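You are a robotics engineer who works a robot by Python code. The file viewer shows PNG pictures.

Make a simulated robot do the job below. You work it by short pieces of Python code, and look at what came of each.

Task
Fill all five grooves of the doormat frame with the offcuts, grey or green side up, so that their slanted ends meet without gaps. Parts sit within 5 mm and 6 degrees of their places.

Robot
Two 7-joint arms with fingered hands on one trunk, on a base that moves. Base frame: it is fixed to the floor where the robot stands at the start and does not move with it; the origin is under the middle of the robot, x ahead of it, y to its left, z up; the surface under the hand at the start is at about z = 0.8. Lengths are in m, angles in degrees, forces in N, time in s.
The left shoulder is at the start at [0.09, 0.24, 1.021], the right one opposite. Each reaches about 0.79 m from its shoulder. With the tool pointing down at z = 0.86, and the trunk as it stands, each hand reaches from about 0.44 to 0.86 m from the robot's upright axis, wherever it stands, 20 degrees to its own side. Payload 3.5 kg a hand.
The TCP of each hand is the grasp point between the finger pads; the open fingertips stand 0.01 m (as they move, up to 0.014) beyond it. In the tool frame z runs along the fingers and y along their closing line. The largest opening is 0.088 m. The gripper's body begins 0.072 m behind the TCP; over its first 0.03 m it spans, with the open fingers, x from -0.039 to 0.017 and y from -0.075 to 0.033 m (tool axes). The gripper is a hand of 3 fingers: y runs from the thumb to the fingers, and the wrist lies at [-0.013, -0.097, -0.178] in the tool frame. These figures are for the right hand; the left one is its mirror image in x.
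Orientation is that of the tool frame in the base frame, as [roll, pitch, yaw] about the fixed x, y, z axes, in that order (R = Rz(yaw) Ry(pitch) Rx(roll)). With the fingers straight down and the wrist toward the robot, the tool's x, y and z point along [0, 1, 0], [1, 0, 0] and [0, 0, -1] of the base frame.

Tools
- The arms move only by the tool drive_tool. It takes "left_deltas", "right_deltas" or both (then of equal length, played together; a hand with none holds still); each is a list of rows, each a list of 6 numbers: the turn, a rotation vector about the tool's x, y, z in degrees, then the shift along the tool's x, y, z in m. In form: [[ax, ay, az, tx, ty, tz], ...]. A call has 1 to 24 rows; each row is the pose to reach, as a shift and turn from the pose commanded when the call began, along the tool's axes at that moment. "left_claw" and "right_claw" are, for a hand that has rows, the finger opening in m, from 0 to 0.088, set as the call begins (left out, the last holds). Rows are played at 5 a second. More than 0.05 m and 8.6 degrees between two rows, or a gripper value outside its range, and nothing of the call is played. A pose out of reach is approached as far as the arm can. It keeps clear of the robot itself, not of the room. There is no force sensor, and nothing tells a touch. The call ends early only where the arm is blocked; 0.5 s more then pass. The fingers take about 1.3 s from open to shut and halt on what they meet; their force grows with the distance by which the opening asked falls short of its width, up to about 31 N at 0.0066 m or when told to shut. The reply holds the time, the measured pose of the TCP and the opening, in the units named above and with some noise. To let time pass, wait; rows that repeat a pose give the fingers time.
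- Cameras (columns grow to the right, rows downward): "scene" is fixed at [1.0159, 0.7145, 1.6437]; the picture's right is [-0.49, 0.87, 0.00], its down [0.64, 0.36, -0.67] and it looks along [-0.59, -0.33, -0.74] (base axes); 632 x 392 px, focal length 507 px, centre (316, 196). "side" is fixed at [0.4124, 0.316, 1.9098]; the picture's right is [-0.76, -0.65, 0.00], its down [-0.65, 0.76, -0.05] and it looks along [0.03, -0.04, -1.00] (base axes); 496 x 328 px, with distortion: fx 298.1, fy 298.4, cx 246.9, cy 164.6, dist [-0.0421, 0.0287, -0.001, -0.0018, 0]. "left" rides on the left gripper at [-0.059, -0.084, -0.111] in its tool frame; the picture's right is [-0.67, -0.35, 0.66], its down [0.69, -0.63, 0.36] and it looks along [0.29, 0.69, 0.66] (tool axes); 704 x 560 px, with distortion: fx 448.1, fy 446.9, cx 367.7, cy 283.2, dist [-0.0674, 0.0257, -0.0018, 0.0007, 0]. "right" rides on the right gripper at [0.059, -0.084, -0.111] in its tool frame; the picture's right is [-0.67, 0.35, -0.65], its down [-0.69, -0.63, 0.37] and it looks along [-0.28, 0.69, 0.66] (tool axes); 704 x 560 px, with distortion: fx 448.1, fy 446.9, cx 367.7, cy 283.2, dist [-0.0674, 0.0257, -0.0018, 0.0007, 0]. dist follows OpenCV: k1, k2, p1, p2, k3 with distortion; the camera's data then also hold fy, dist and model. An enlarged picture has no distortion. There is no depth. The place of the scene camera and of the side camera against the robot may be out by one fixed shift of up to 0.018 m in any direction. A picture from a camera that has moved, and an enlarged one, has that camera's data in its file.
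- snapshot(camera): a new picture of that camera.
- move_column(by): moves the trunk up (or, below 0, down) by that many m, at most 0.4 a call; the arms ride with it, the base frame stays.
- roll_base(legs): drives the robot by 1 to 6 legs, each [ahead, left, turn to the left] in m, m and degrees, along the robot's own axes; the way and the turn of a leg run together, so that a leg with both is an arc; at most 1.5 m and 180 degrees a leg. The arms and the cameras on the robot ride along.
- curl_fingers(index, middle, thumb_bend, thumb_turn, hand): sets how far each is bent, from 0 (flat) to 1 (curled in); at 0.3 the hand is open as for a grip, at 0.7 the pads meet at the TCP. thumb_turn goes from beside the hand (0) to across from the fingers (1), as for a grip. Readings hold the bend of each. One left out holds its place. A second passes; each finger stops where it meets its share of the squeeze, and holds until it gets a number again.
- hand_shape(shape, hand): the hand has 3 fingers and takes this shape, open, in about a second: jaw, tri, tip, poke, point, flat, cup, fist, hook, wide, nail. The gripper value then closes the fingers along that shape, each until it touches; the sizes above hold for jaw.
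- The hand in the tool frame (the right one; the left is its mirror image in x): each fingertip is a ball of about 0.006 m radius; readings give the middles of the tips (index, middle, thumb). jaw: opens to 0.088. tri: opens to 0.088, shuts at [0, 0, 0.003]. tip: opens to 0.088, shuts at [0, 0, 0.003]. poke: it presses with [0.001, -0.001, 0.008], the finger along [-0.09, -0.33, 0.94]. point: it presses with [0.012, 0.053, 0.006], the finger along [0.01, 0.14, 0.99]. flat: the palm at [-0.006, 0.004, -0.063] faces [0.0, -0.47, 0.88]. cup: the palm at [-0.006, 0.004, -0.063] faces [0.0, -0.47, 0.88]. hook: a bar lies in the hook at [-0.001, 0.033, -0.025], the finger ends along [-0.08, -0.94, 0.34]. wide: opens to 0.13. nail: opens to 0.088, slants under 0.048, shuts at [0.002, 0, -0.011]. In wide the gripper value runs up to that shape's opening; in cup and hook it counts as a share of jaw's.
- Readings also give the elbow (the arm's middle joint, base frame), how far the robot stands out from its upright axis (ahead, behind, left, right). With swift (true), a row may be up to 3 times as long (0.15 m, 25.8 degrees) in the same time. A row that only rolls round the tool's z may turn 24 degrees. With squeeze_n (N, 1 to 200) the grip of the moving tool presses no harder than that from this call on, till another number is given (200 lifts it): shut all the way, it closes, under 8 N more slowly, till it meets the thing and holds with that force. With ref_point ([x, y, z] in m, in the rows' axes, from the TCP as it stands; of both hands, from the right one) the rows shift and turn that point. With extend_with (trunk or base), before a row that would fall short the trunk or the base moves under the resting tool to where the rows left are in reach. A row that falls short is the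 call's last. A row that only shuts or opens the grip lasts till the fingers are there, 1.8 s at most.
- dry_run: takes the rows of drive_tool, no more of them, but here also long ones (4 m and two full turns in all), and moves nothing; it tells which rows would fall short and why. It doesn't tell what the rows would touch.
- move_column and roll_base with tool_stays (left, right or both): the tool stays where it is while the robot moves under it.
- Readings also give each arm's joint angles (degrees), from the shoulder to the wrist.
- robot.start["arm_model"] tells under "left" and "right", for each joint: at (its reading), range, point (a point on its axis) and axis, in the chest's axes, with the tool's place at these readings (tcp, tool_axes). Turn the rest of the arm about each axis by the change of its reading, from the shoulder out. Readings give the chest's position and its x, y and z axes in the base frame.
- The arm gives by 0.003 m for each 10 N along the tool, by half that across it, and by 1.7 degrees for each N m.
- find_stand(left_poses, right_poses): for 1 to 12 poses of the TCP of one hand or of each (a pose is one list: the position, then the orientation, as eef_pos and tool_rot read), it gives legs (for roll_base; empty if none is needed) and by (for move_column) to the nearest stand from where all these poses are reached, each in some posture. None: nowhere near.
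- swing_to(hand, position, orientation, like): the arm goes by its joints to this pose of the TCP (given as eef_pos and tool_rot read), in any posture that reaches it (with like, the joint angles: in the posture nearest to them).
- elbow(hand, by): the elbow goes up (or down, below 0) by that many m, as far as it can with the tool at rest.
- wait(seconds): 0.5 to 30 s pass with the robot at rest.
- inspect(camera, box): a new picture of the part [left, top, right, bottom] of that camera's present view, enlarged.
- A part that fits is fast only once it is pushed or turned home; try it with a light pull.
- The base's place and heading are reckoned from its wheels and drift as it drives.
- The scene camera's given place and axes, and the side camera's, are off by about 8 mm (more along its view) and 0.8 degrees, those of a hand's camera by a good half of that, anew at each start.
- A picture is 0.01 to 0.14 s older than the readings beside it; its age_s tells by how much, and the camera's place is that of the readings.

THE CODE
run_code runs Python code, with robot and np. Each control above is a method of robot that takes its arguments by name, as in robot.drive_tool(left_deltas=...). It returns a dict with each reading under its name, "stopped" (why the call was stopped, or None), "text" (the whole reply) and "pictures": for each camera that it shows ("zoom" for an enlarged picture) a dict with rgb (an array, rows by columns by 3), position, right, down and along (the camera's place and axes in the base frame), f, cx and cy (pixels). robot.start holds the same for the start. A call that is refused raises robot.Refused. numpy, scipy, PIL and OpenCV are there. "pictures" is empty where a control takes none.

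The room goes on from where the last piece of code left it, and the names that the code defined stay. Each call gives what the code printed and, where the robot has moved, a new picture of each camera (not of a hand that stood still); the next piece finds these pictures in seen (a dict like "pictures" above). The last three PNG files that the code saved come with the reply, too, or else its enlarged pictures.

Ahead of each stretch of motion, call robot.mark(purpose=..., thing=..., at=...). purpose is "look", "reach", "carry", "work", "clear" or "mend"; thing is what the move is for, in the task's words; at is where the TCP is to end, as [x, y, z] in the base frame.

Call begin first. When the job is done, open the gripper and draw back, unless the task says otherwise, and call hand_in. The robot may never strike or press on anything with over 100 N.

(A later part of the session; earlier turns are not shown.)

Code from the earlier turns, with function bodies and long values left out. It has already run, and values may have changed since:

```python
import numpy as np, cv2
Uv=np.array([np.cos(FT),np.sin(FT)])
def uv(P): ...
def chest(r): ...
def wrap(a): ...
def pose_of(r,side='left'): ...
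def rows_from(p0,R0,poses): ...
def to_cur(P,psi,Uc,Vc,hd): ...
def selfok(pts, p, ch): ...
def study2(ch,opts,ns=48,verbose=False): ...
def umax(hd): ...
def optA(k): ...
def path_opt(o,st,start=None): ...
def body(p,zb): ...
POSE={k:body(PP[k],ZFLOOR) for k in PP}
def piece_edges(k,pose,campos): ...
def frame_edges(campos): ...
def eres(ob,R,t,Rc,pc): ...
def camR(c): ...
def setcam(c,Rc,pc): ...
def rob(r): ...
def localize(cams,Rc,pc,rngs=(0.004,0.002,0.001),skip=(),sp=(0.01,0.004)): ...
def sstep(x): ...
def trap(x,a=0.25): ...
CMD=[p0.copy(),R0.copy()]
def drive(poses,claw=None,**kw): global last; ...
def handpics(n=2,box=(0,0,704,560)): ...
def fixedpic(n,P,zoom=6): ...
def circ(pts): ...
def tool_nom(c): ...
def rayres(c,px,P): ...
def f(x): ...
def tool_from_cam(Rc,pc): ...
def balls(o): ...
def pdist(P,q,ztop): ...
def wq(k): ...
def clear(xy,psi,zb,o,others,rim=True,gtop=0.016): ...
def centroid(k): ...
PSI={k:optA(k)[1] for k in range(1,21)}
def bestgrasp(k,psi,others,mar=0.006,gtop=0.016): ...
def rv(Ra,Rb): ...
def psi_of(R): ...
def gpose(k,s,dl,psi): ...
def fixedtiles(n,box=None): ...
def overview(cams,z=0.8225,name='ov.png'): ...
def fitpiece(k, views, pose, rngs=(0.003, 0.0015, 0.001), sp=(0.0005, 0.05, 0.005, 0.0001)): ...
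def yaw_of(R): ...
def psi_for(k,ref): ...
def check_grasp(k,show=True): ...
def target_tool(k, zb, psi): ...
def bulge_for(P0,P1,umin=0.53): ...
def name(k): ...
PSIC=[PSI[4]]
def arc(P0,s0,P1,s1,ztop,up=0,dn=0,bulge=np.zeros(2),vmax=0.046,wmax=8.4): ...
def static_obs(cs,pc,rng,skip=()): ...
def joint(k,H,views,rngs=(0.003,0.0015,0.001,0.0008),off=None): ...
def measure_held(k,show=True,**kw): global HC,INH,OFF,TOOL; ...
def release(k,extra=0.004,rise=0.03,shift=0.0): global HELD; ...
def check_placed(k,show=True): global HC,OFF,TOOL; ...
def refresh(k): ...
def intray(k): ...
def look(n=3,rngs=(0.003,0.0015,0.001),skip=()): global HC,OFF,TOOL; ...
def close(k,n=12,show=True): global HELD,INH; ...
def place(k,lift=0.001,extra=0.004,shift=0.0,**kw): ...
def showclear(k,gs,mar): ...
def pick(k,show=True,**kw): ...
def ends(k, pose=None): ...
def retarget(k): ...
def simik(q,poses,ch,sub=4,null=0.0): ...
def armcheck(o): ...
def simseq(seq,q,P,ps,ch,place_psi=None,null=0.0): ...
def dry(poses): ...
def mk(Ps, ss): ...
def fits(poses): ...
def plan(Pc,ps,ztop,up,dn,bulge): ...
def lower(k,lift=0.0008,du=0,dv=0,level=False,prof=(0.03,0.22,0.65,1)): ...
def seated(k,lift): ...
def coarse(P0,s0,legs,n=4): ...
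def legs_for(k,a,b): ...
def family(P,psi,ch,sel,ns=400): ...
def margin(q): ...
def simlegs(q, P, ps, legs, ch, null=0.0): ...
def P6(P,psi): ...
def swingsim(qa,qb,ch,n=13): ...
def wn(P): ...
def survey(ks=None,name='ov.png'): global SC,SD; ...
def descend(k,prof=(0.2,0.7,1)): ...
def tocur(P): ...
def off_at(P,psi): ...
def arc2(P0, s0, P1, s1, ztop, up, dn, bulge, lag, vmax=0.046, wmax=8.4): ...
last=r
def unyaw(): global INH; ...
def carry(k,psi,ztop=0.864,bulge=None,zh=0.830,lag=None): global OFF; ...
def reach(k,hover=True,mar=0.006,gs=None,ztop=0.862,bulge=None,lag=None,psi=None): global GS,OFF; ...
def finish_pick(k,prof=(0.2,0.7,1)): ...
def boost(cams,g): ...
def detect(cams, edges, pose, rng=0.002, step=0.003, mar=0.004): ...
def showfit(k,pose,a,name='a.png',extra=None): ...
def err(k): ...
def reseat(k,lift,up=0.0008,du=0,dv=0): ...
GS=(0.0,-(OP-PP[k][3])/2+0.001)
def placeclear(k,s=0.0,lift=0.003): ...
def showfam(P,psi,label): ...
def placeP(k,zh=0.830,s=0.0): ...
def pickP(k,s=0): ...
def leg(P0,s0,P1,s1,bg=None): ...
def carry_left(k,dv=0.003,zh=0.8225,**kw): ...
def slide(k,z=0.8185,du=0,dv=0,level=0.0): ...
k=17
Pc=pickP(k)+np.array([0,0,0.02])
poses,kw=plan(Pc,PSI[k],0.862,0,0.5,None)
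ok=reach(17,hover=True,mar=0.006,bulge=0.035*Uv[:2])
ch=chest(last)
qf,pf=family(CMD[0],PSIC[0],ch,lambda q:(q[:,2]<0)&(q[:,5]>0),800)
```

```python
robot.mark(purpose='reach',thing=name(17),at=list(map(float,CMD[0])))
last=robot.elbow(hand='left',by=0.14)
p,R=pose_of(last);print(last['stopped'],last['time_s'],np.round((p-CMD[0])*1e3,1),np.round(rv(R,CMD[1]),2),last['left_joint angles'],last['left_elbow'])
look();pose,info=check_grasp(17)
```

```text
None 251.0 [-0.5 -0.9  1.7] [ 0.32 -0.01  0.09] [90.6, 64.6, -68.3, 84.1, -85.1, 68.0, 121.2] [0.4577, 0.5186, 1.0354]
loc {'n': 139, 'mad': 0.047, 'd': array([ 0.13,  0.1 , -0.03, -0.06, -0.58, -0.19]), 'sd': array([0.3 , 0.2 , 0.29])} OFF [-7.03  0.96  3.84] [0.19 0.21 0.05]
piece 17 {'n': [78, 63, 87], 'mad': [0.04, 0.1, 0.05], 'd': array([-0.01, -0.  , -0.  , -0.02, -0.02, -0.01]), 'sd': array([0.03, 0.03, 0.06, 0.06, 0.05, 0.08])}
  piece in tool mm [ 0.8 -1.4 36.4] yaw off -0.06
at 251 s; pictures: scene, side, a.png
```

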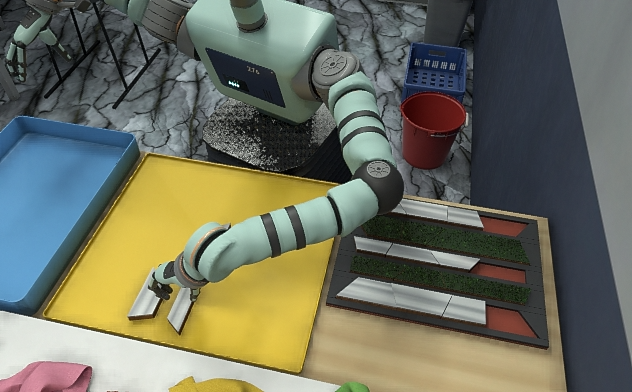

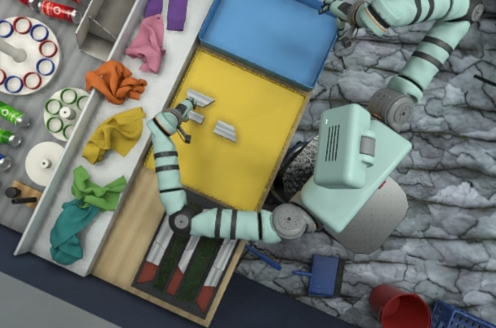

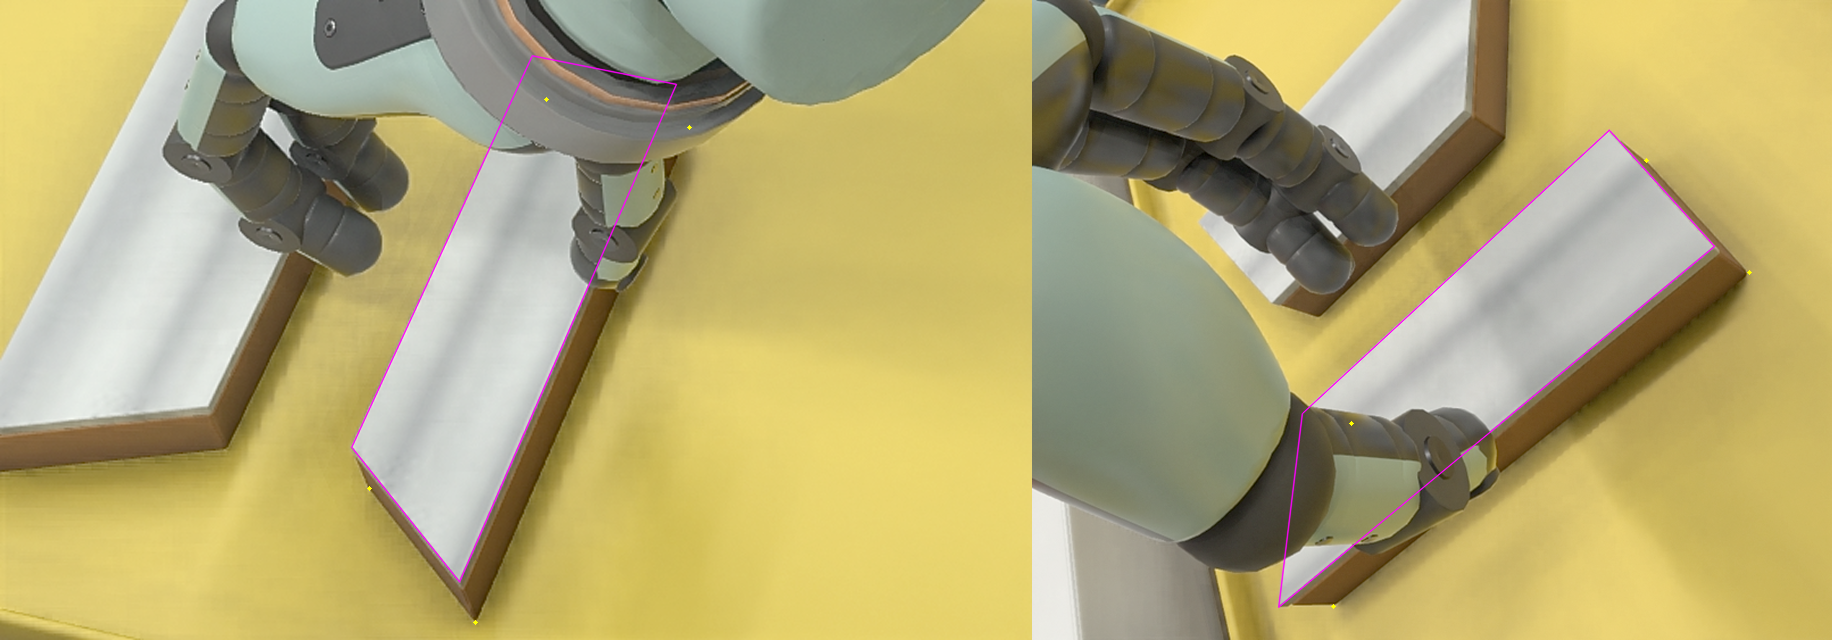

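```python
ok=finish_pick(17);print(ok)
if ok:
    retarget(17);print([placeclear(17,0,l) for l in (0.003,0.004,0.008)])
    print(carry_left(17))
```

```text
t 251.9 stop None err mm [ 1.6 -0.6 -0.3] deg [0.19 0.06 0.15] open 0.0355 q [88.2, 63.7, -68.3, 83.4, -85.3, 66.1, 120.4] elbow [0.4607, 0.517, 1.0178]
loc {'n': 127, 'mad': 0.049, 'd': array([ 0.14,  0.22, -0.  ,  1.48,  0.84, -0.21]), 'sd': array([0.26, 0.19, 0.29])} OFF [-5.95  2.06  3.18] [0.16 0.21 0.09]
piece 17 {'n': [77, 59, 78], 'mad': [0.06, 0.1, 0.05], 'd': array([-0.01, -0.  , -0.  ,  0.01, -0.01, -0.  ]), 'sd': array([0.03, 0.03, 0.07, 0.06, 0.05, 0.07])}
  piece in tool mm [-0.8  0.3 15.1] yaw off -0.04
t 252.8 stop None err mm [ 1.6 -0.7 -0.1] deg [0.19 0.06 0.15] open 0.0262 q [88.3, 63.7, -68.3, 83.4, -85.3, 66.1, 120.4] elbow [0.4582, 0.5158, 1.0227]
[[-0.0048, 0.0188, 0.0036], [0.0093, 0.0189, 0.0031], [0.0003, -0.02, 0.0027]]
held {'n': [74, 79, 69, 59], 'mad': [0.03, 0.03, 0.03, 0.11], 'slip': array([-0.26,  0.  , -0.22, -0.05, -0.03,  0.13]), 'sd': array([0.16, 0.13, 0.19])} 
  OFF [-6.    2.09  3.38] [0.09 0.28 0.03]
  to target: U,V mm [-202.24  574.1 ] z 0.8088 rot [  0.29  -0.23 -90.31] in hand [-0.9 -0.6 15.2]
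True
gap 1.04 mm, target moved 0.05
[[[-1.4, 0.8], [-2.3, -1.2]], [[-0.5, 1.4], [-1.6, -0.4]], [[3.2, 4.2], [1.9, 1.5]]]
20 {} every row is in reach {'err': np.float64(0.0), 'elbow_over_table': 1.028, 'maxV': 0.608, 'q': [65, 116, -86, 76, -108, 124, -57], 'elz': 1.123}
t 257.3 stop None err mm [1.7 0.3 0.6] deg [ 0.03 -0.1   0.1 ] open 0.0263 q [67.3, 117.2, -87.0, 76.3, -109.1, 125.5, -57.3] elbow [0.2296, 0.6149, 1.1206]
held {'n': [177, 68, 57, 62], 'mad': [0.1, 0.03, 0.04, 0.11], 'slip': array([ 0.66, -0.33, -0.82,  0.41,  0.17, -0.04]), 'sd': array([0.15, 0.17, 0.18])} 
  OFF [-2.55 -0.9   3.21] [ 0.16 -0.07  0.06]
  to target: U,V mm [-0.01 -1.97] z 0.8225 rot [-0.35  0.19 -0.88] in hand [-0.5 -0.3 15.2]
True
at 257 s; pictures: scene, left, side, a.png
```

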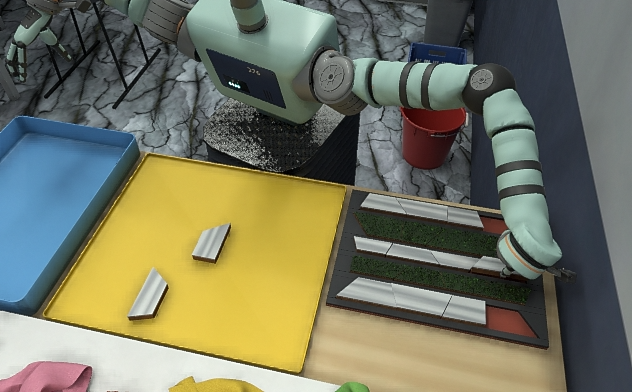

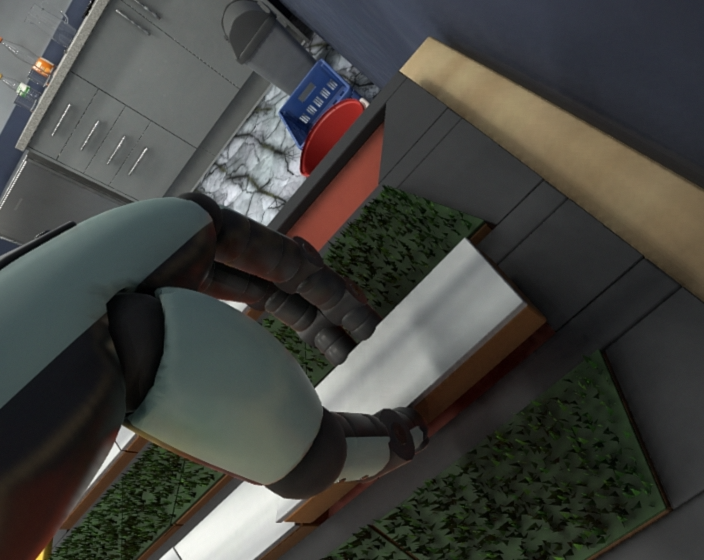

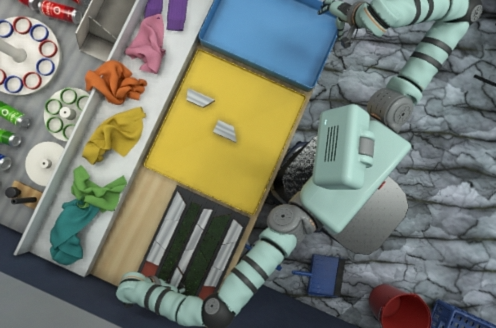

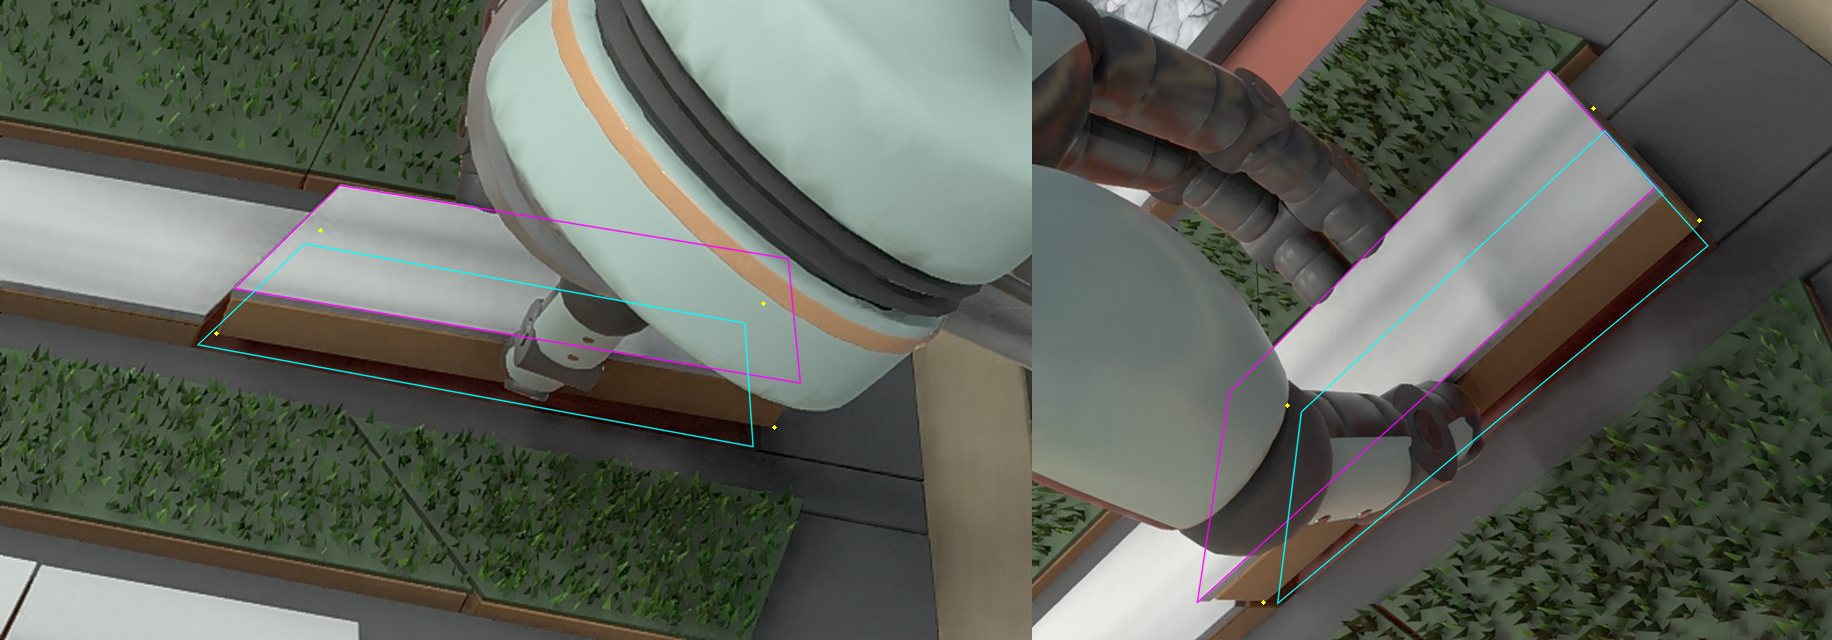

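```python
slide(17,0.8185,du=0.0001,dv=-0.0002)
```

```text
t 258.0 stop None err mm [0.6 1.2 0.8] deg [ 0.   -0.   -0.02] open 0.0263 q [67.2, 117.1, -87.1, 77.2, -108.9, 124.5, -56.8] elbow [0.2296, 0.6149, 1.1206]
held {'n': [162, 66, 49, 62], 'mad': [0.11, 0.02, 0.02, 0.1], 'slip': array([-0.08, -0.07, -0.06, -0.07, -0.1 , -0.06]), 'sd': array([0.16, 0.18, 0.19])} 
  OFF [-2.7  -0.29  3.62] [ 0.08  0.07 -0.1 ]
  to target: U,V mm [-0.19 -0.48] z 0.819 rot [-0.32 -0.05  0.09] in hand [-0.5 -0.4 15.1]
at 258 s; pictures: scene, left, side, a.png
```

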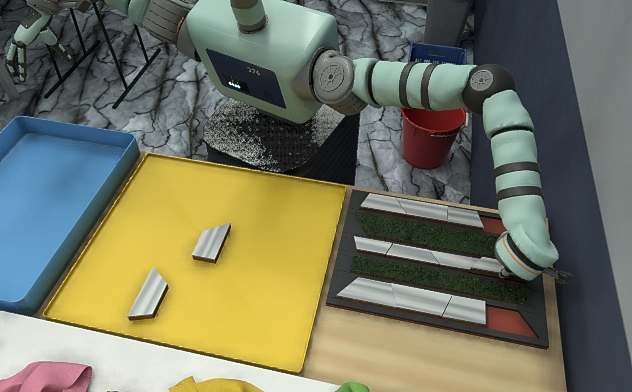

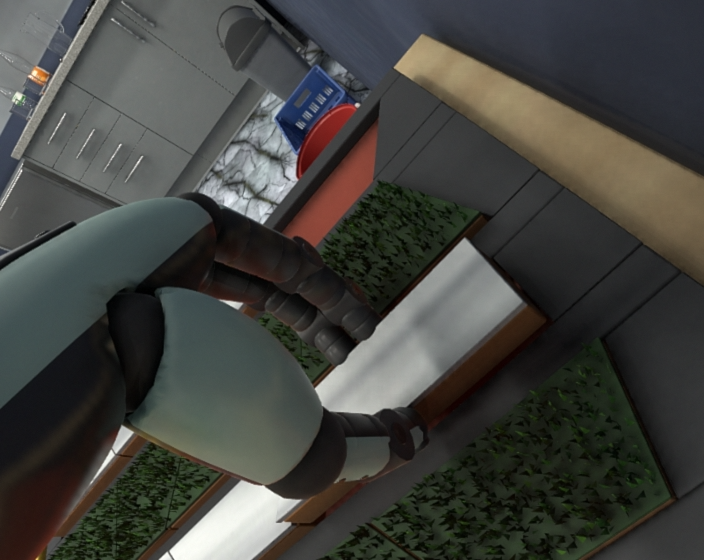

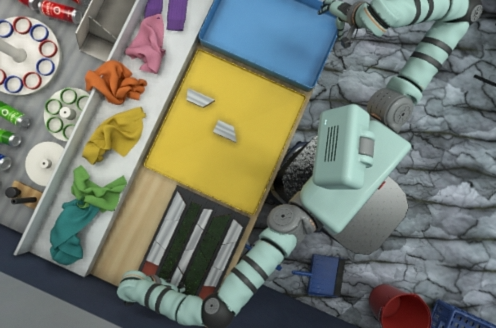

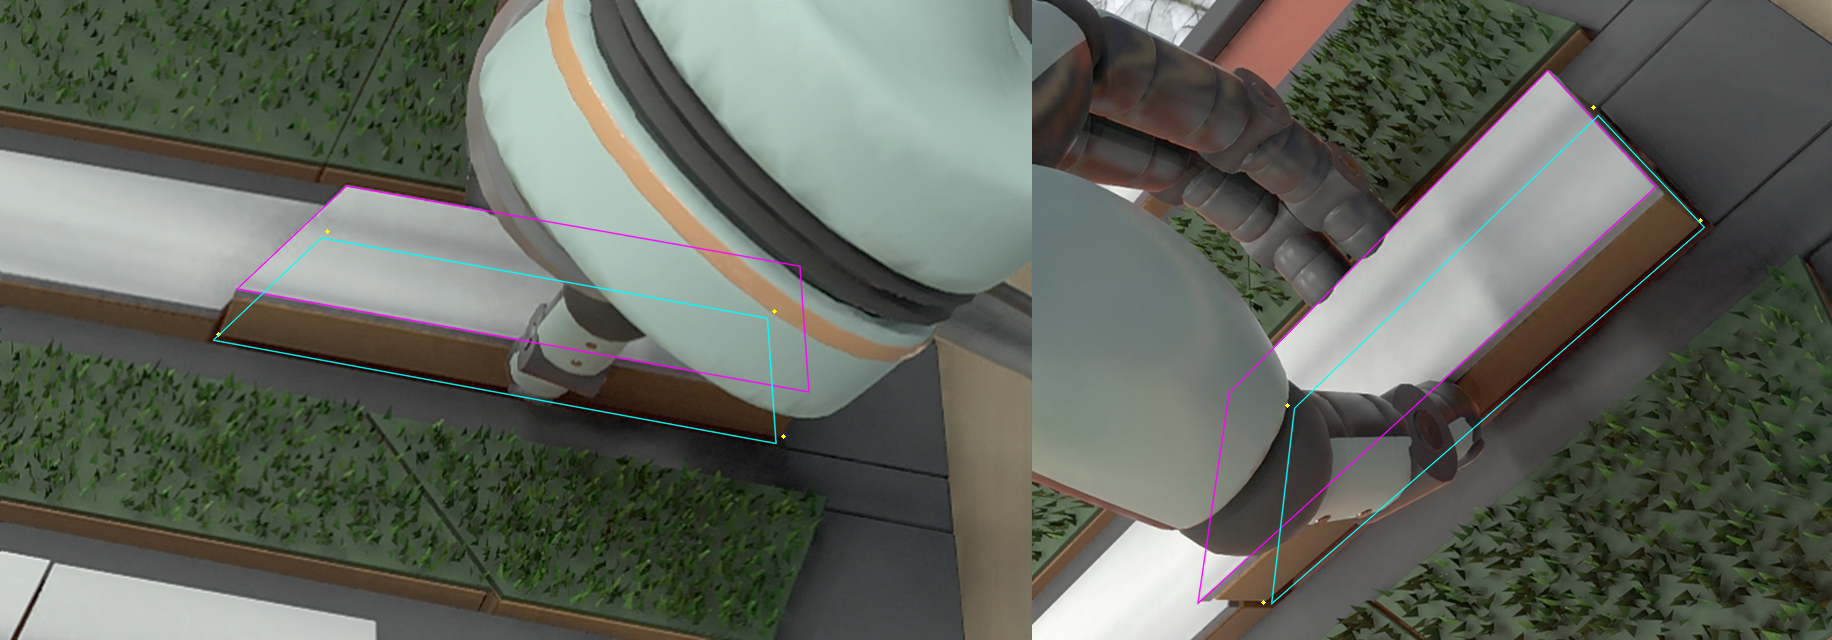

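```python
lower(17,0.0038,du=0.0002,dv=-0.0001,prof=(0.35,1));measure_held(17);print(seated(17,0.0038))
```

```text
t 258.7 stop None err mm [ 2.  2. -0.] deg [ 0.   -0.   -0.01] open 0.0263 q [67.0, 116.6, -87.6, 77.1, -108.0, 123.3, -56.0] elbow [0.233, 0.6166, 1.1183]
held {'n': [160, 67, 55, 62], 'mad': [0.13, 0.03, 0.02, 0.12], 'slip': array([ 0.01, -0.8 , -0.24, -0.13,  0.16,  0.07]), 'sd': array([0.16, 0.17, 0.19])} 
  OFF [-2.3  -0.1   2.87] [ 0.14  0.07 -0.18]
  to target: U,V mm [-0.48 -0.11] z 0.8135 rot [-1.14 -0.26 -0.17] in hand [-0.7 -0.3 15.2]
True
at 259 s; pictures: scene, left, side, a.png
```

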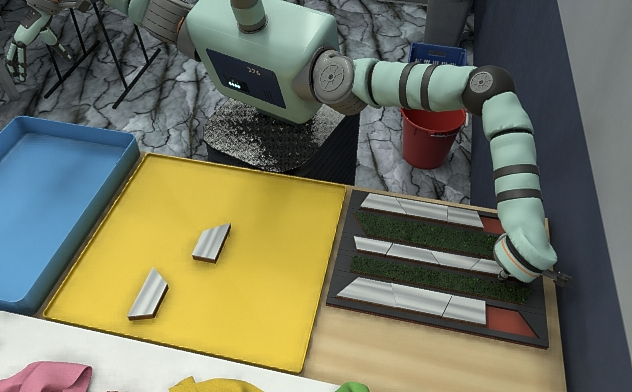

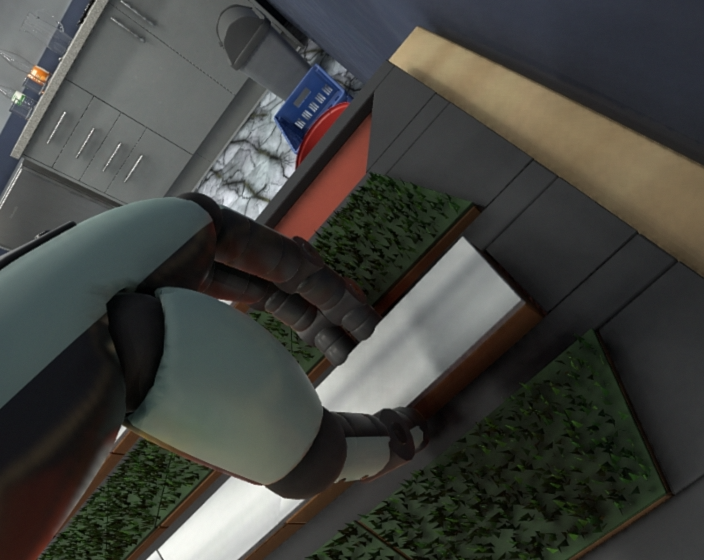

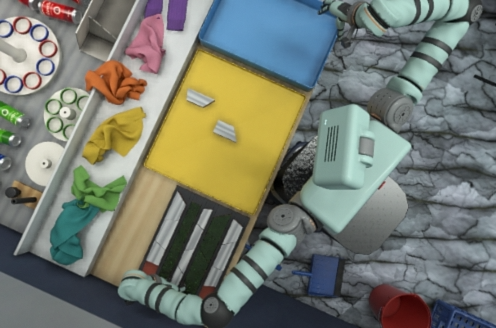

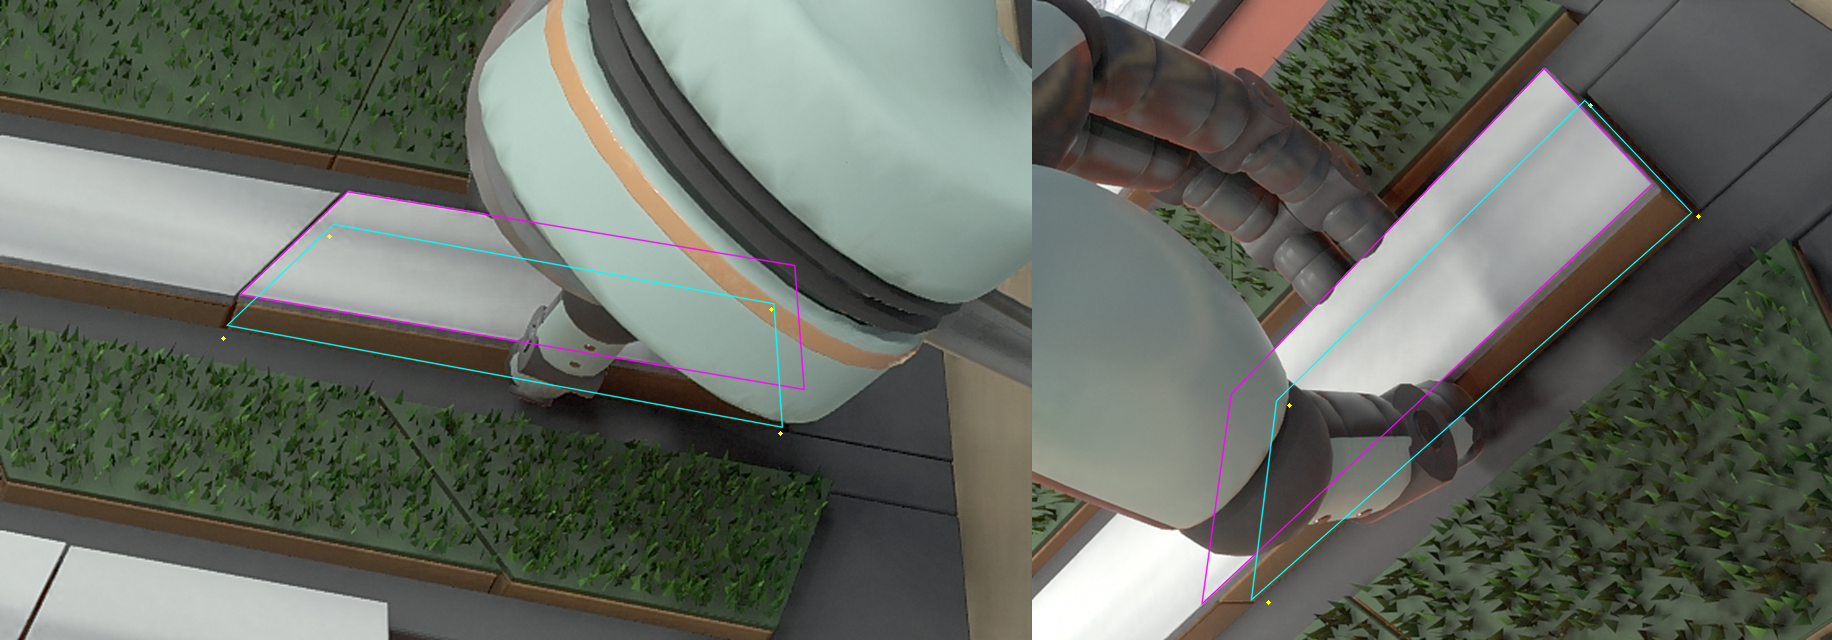

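```python
release(17,0.003);check_placed(17)
refresh(18);refresh(13)
for k in (18,13):
    poses,kw=plan(pickP(k),PSI[k],0.862,0,3,None);print(k,len(poses),dry(poses))
```

```text
t 260.5 stop None err mm [0.4 2.5 0.9] deg [ 0.12 -0.07 -0.01] open 0.033 q [66.2, 119.2, -83.0, 77.4, -113.1, 130.4, -60.9] elbow [0.2231, 0.6142, 1.1292]
placed 17 [107, 86] [0.01, 0.17] off U,V mm [ 0.41 -0.05] z-floor 0.18 rot [-0.48  0.4   0.36] sd [0.17 0.23 0.1  0.09 0.09 0.1 ]
   flat fit [0.57 0.02] 0.25
tray 18 [126, 125] [0.06, 0.1] [0.   0.   0.01] ok
tray 13 [113, 121] [0.01, 0.09] [-0.    0.01  0.02] ok
18 22 (True, "every row is in reach {'err': np.float64(0.0), 'elbow_over_table': 1.015, 'maxV': 0.6, 'q': [92, 53, -70, 76, -88, 65, 125], 'elz': 1.015}")
13 19 (True, "every row is in reach {'err': np.float64(0.0), 'elbow_over_table': 1.066, 'maxV': 0.599, 'q': [95, 77, -82, 120, -93, 46, 155], 'elz': 1.066}")
at 261 s; pictures: scene, left, side, p.png
```

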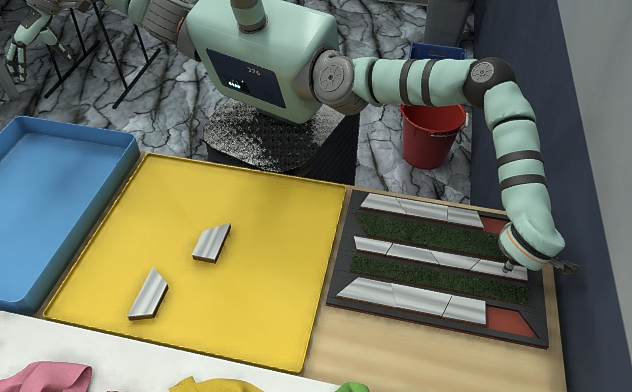

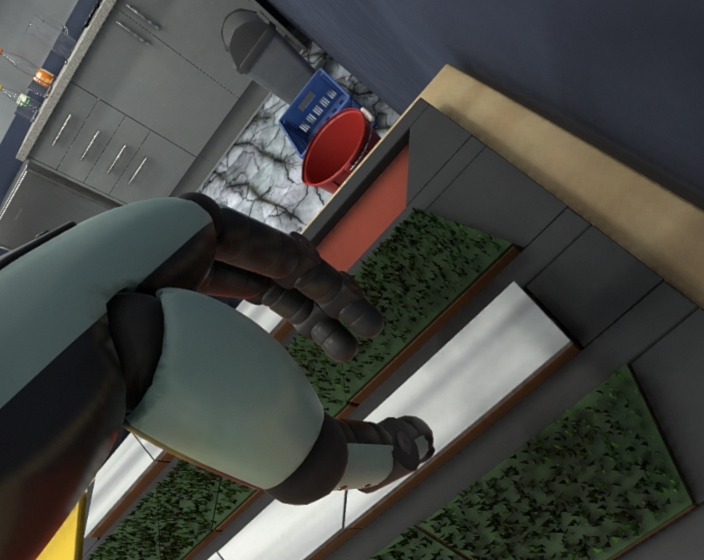

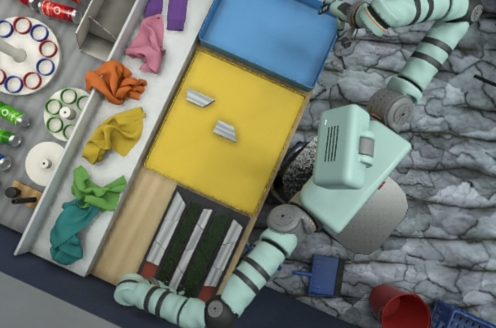

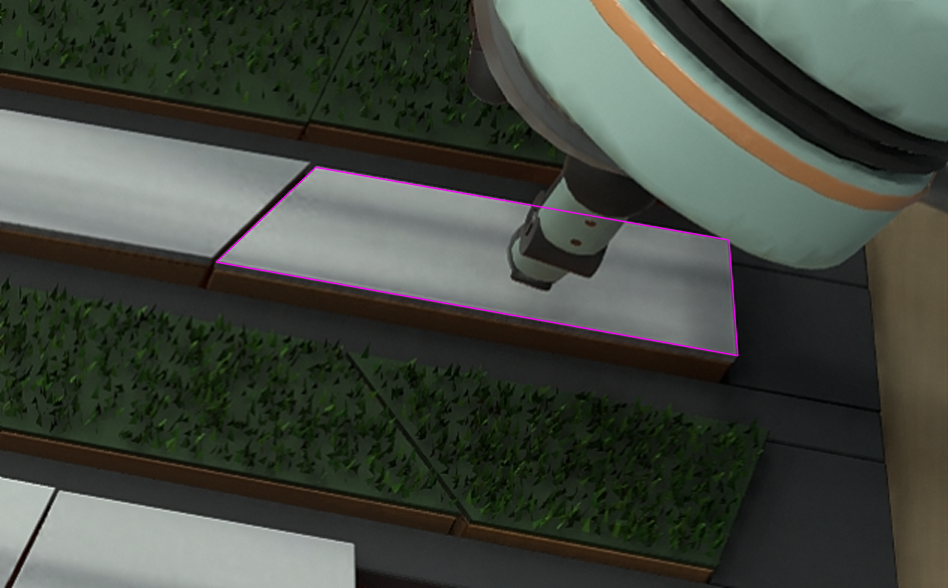

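```python
ok=pick(18,hover=False,mar=0.010);print(ok)
survey([4,3,17,11,5,9])
retarget(18);print([placeclear(18,0,l) for l in (0.001,0.002,0.003)])
```

```text
tray 18 [126, 126] [0.06, 0.1] [0.01 0.01 0.  ] ok
grasp s -0.3 dl 0.0 clear 30.0 30.0
22 {} every row is in reach {'err': np.float64(0.0), 'elbow_over_table': 1.015, 'maxV': 0.6, 'q': [92, 53, -70, 76, -88, 65, 125], 'elz': 1.015}
t 265.7 stop None err mm [0.3 0.5 1. ] deg [ 0.25 -0.13 -0.27] open 0.0502 q [92.3, 53.6, -69.9, 77.2, -88.9, 65.4, 125.8] elbow [0.4876, 0.4716, 1.0172]
loc {'n': 54, 'mad': 0.011, 'd': array([-0.03,  0.  ,  0.06, -0.56, -0.34, -0.47]), 'sd': array([0.53, 0.48, 0.75])} OFF [-7.68  2.1   2.92] [0.09 0.06 0.01]
piece 18 {'n': [76, 62, 81], 'mad': [0.02, 0.09, 0.02], 'd': array([-0.  , -0.  ,  0.05, -0.02, -0.04, -0.03]), 'sd': array([0.03, 0.03, 0.07, 0.06, 0.06, 0.07])}
  piece in tool mm [ 0.9 -0.6 15.5] yaw off 0.04
t 267.0 stop None err mm [0.2 0.5 1. ] deg [ 0.25 -0.13 -0.27] open 0.0369 q [92.3, 53.6, -69.9, 77.2, -88.9, 65.4, 125.8] elbow [0.4876, 0.4716, 1.0172]
[[-0.0052, 0.0247, 0.003], [0.0091, 0.0252, 0.0031], [0.0003, -0.0248, 0.0022]]
held {'n': [0, 72, 68, 60], 'mad': [9, 0.02, 0.04, 0.09], 'slip': array([ 0.5 ,  0.19,  0.  ,  0.03,  0.27, -0.27]), 'sd': array([0.23, 0.17, 0.3 ])} 
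  OFF [-7.63  1.75  2.58] [ 0.04 -0.03  0.05]
  to target: U,V mm [-321.47  646.53] z 0.8084 rot [ -0.26   0.51 -90.12] in hand [ 0.9 -0.3 15.3]
True
4 4 [101, 101] [0.08, 0.2] off U,V [0.16 0.16] yaw -0.19 | free fit z 0.2 tilt [-0.15  0.22]
3 3 [68, 12] [0.11, 0.4] off U,V [-0.41 -0.47] yaw 0.09 | free fit z -0.5 tilt [-0.57  0.39]
2 17 [121, 121] [0.09, 0.22] off U,V [0.59 0.11] yaw 0.24 | free fit z 0.3 tilt [-0.38  0.52]
2 11 [105, 105] [0.07, 0.11] off U,V [0.06 0.32] yaw 0.54 | free fit z 0.0 tilt [0.25 0.3 ]
1 5 [72, 14] [0.14, 0.42] off U,V [0.56 0.43] yaw -0.22 | free fit z -0.2 tilt [0.35 1.28]
1 9 [77, 3] [0.08, 0.43] off U,V [-0.44 -0.71] yaw -0.09 | free fit z 0.0 tilt [-0.56  0.82]
gap 1.08 mm, target moved 0.03
[[[30.0, 0.2], [30.0, -2.2]], [[30.0, 0.6], [30.0, -1.6]], [[30.0, 1.1], [30.0, -1.1]]]
at 267 s; pictures: scene, left, side, a.png, ov.png
```

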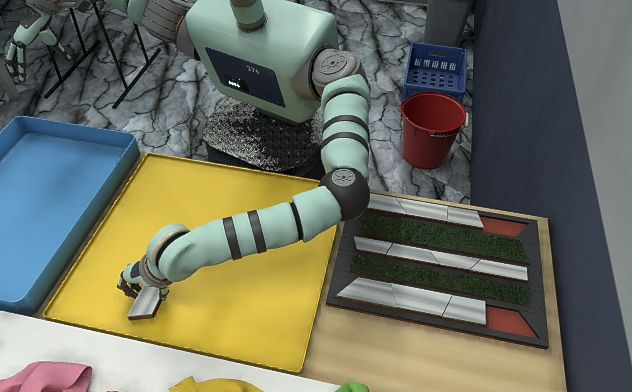

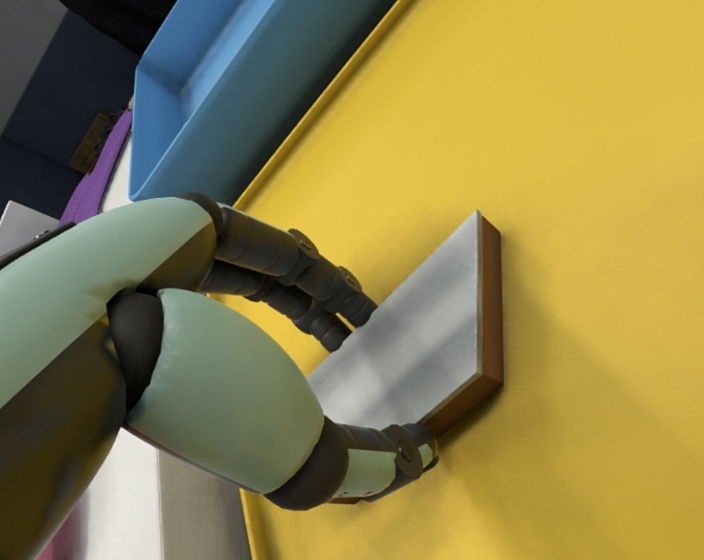

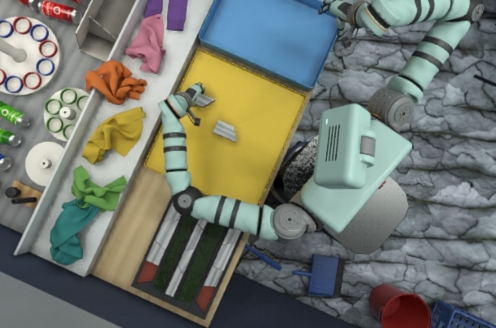

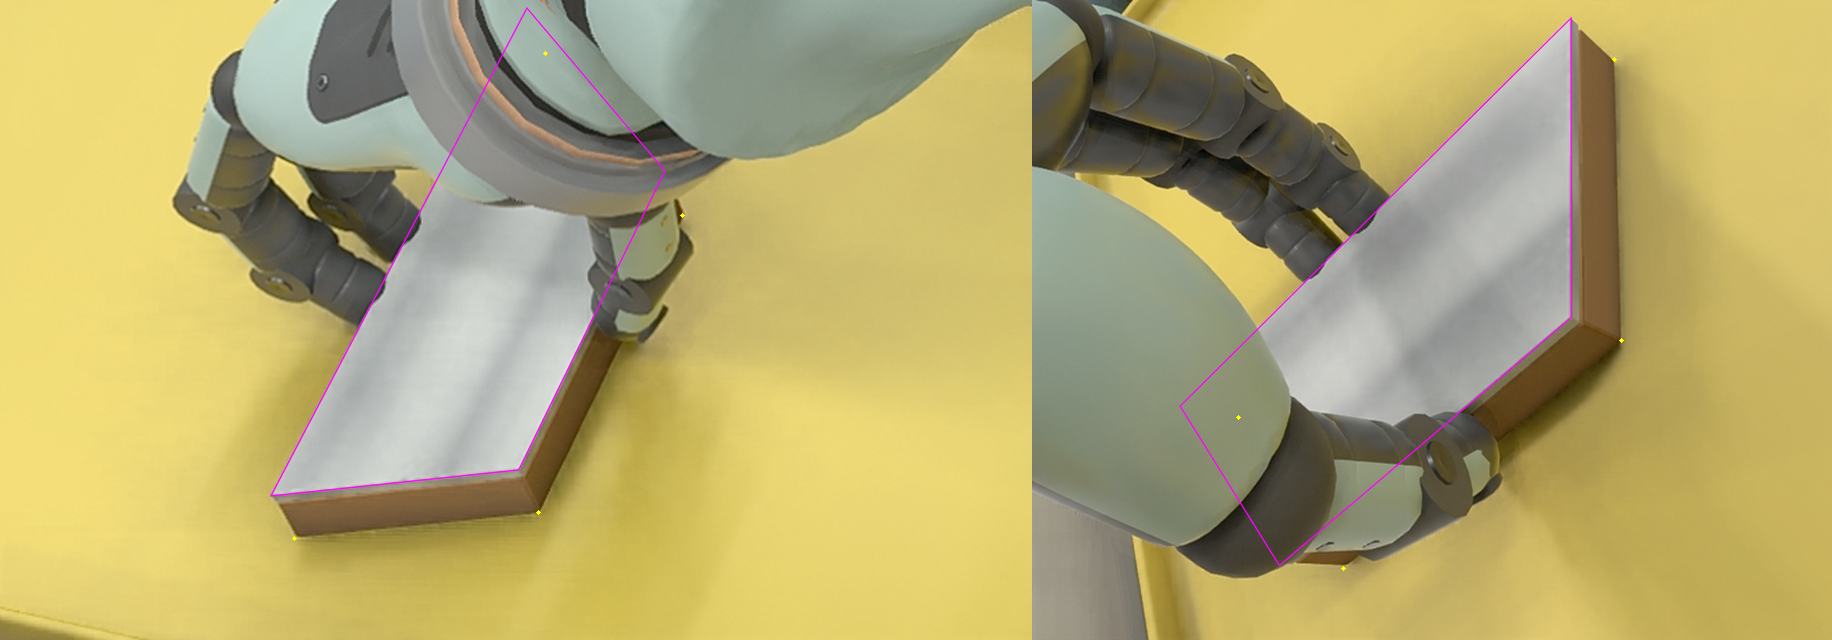

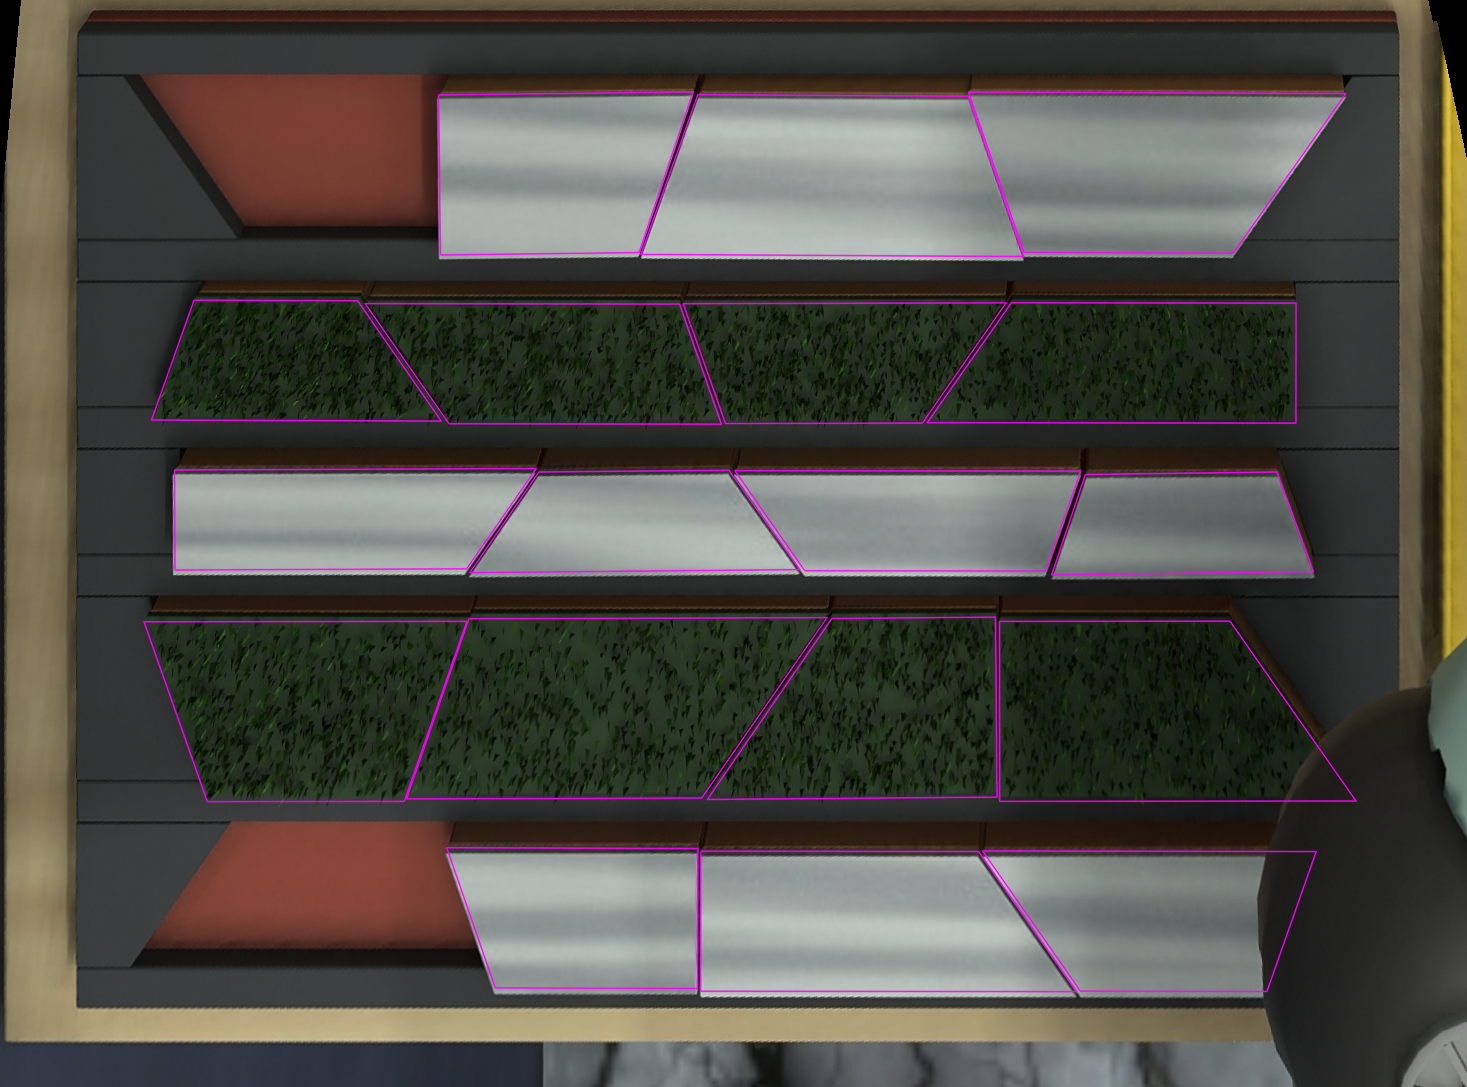

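```python
print(carry_left(18))
```

```text
23 {} every row is in reach {'err': np.float64(0.0), 'elbow_over_table': 1.024, 'maxV': 0.615, 'q': [57, 134, -95, 98, -92, 101, -49], 'elz': 1.185}
t 272.5 stop None err mm [ 2.4  1.5 -0.4] deg [-0.12  0.07 -0.3 ] open 0.036 q [57.9, 135.3, -94.3, 98.0, -93.8, 102.7, -49.6] elbow [0.1667, 0.5815, 1.1855]
held {'n': [68, 40, 54, 61], 'mad': [0.04, 0.03, 0.06, 0.19], 'slip': array([-0.01, -0.77,  0.13,  0.37,  0.14,  0.97]), 'sd': array([0.16, 0.19, 0.21])} 
  OFF [-1.2   0.27  3.12] [ 0.09  0.12 -0.27]
  to target: U,V mm [-0.91 -2.25] z 0.8213 rot [-0.7  0.1  0.4] in hand [ 1.3 -0.4 16.2]
True
at 273 s; pictures: scene, left, side, a.png
```

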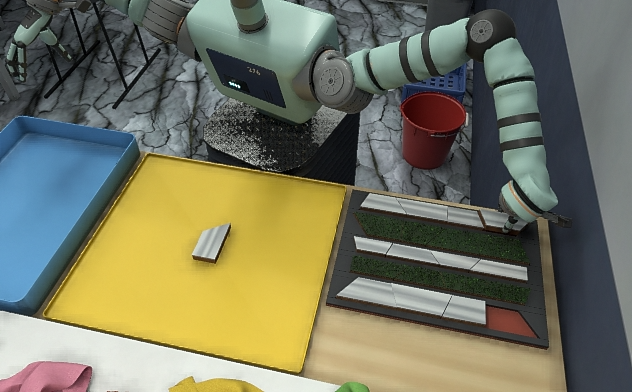

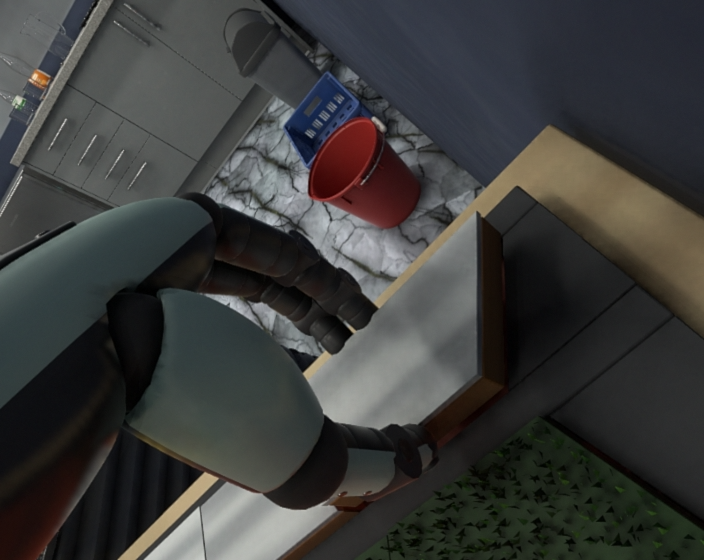

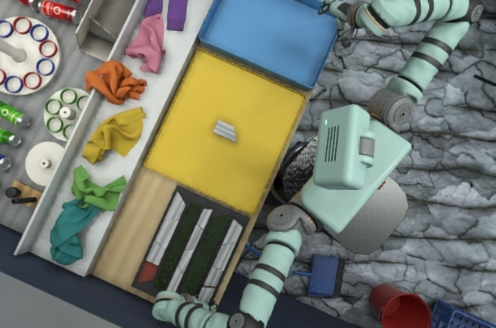

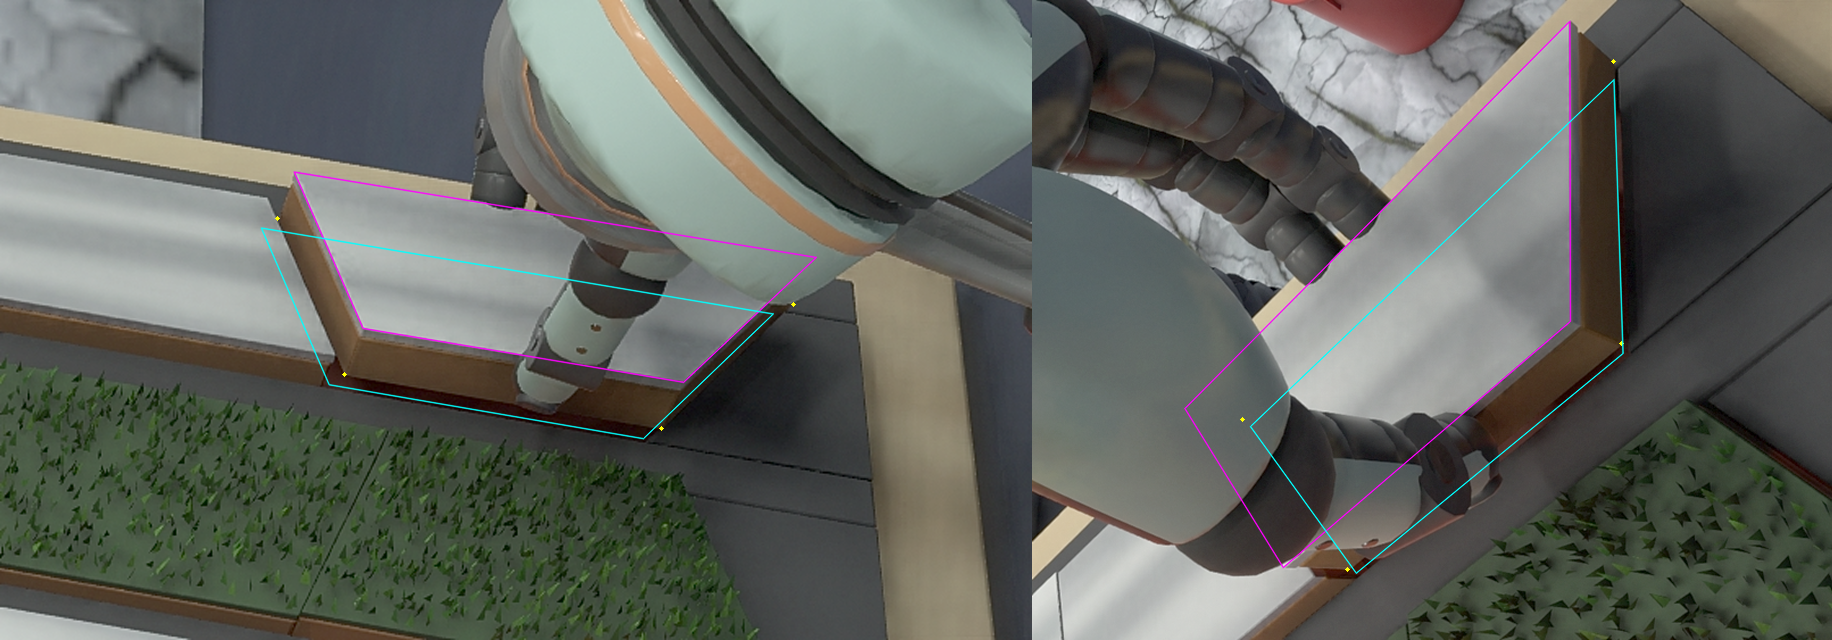

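```python
slide(18,0.8185,du=-0.0002,dv=-0.0002,level=0.5)
e=err(18);print(e)
if abs(e[0])<0.0007 and -0.0011<e[1]<0.0005:
    lower(18,0.0022,du=-0.0003,dv=-0.0002,prof=(0.3,0.8,1));measure_held(18);print(seated(18,0.0022))
```

```text
t 273.5 stop None err mm [ 1.2  1.5 -0. ] deg [ 0.29  0.14 -0.2 ] open 0.036 q [58.1, 135.3, -94.9, 98.5, -93.4, 102.1, -48.7] elbow [0.1691, 0.5788, 1.1811]
held {'n': [63, 41, 54, 61], 'mad': [0.04, 0.04, 0.04, 0.16], 'slip': array([ 0.01, -0.2 ,  0.04, -0.08, -0.01,  0.11]), 'sd': array([0.16, 0.19, 0.2 ])} 
  OFF [-2.31  0.18  2.69] [ 0.3   0.16 -0.18]
  to target: U,V mm [ 1.27 -0.18] z 0.818 rot [-0.75 -0.04 -0.05] in hand [ 1.2 -0.4 16.4]
[-0.0013  0.0002]
at 274 s; pictures: scene, left, side, a.png
```

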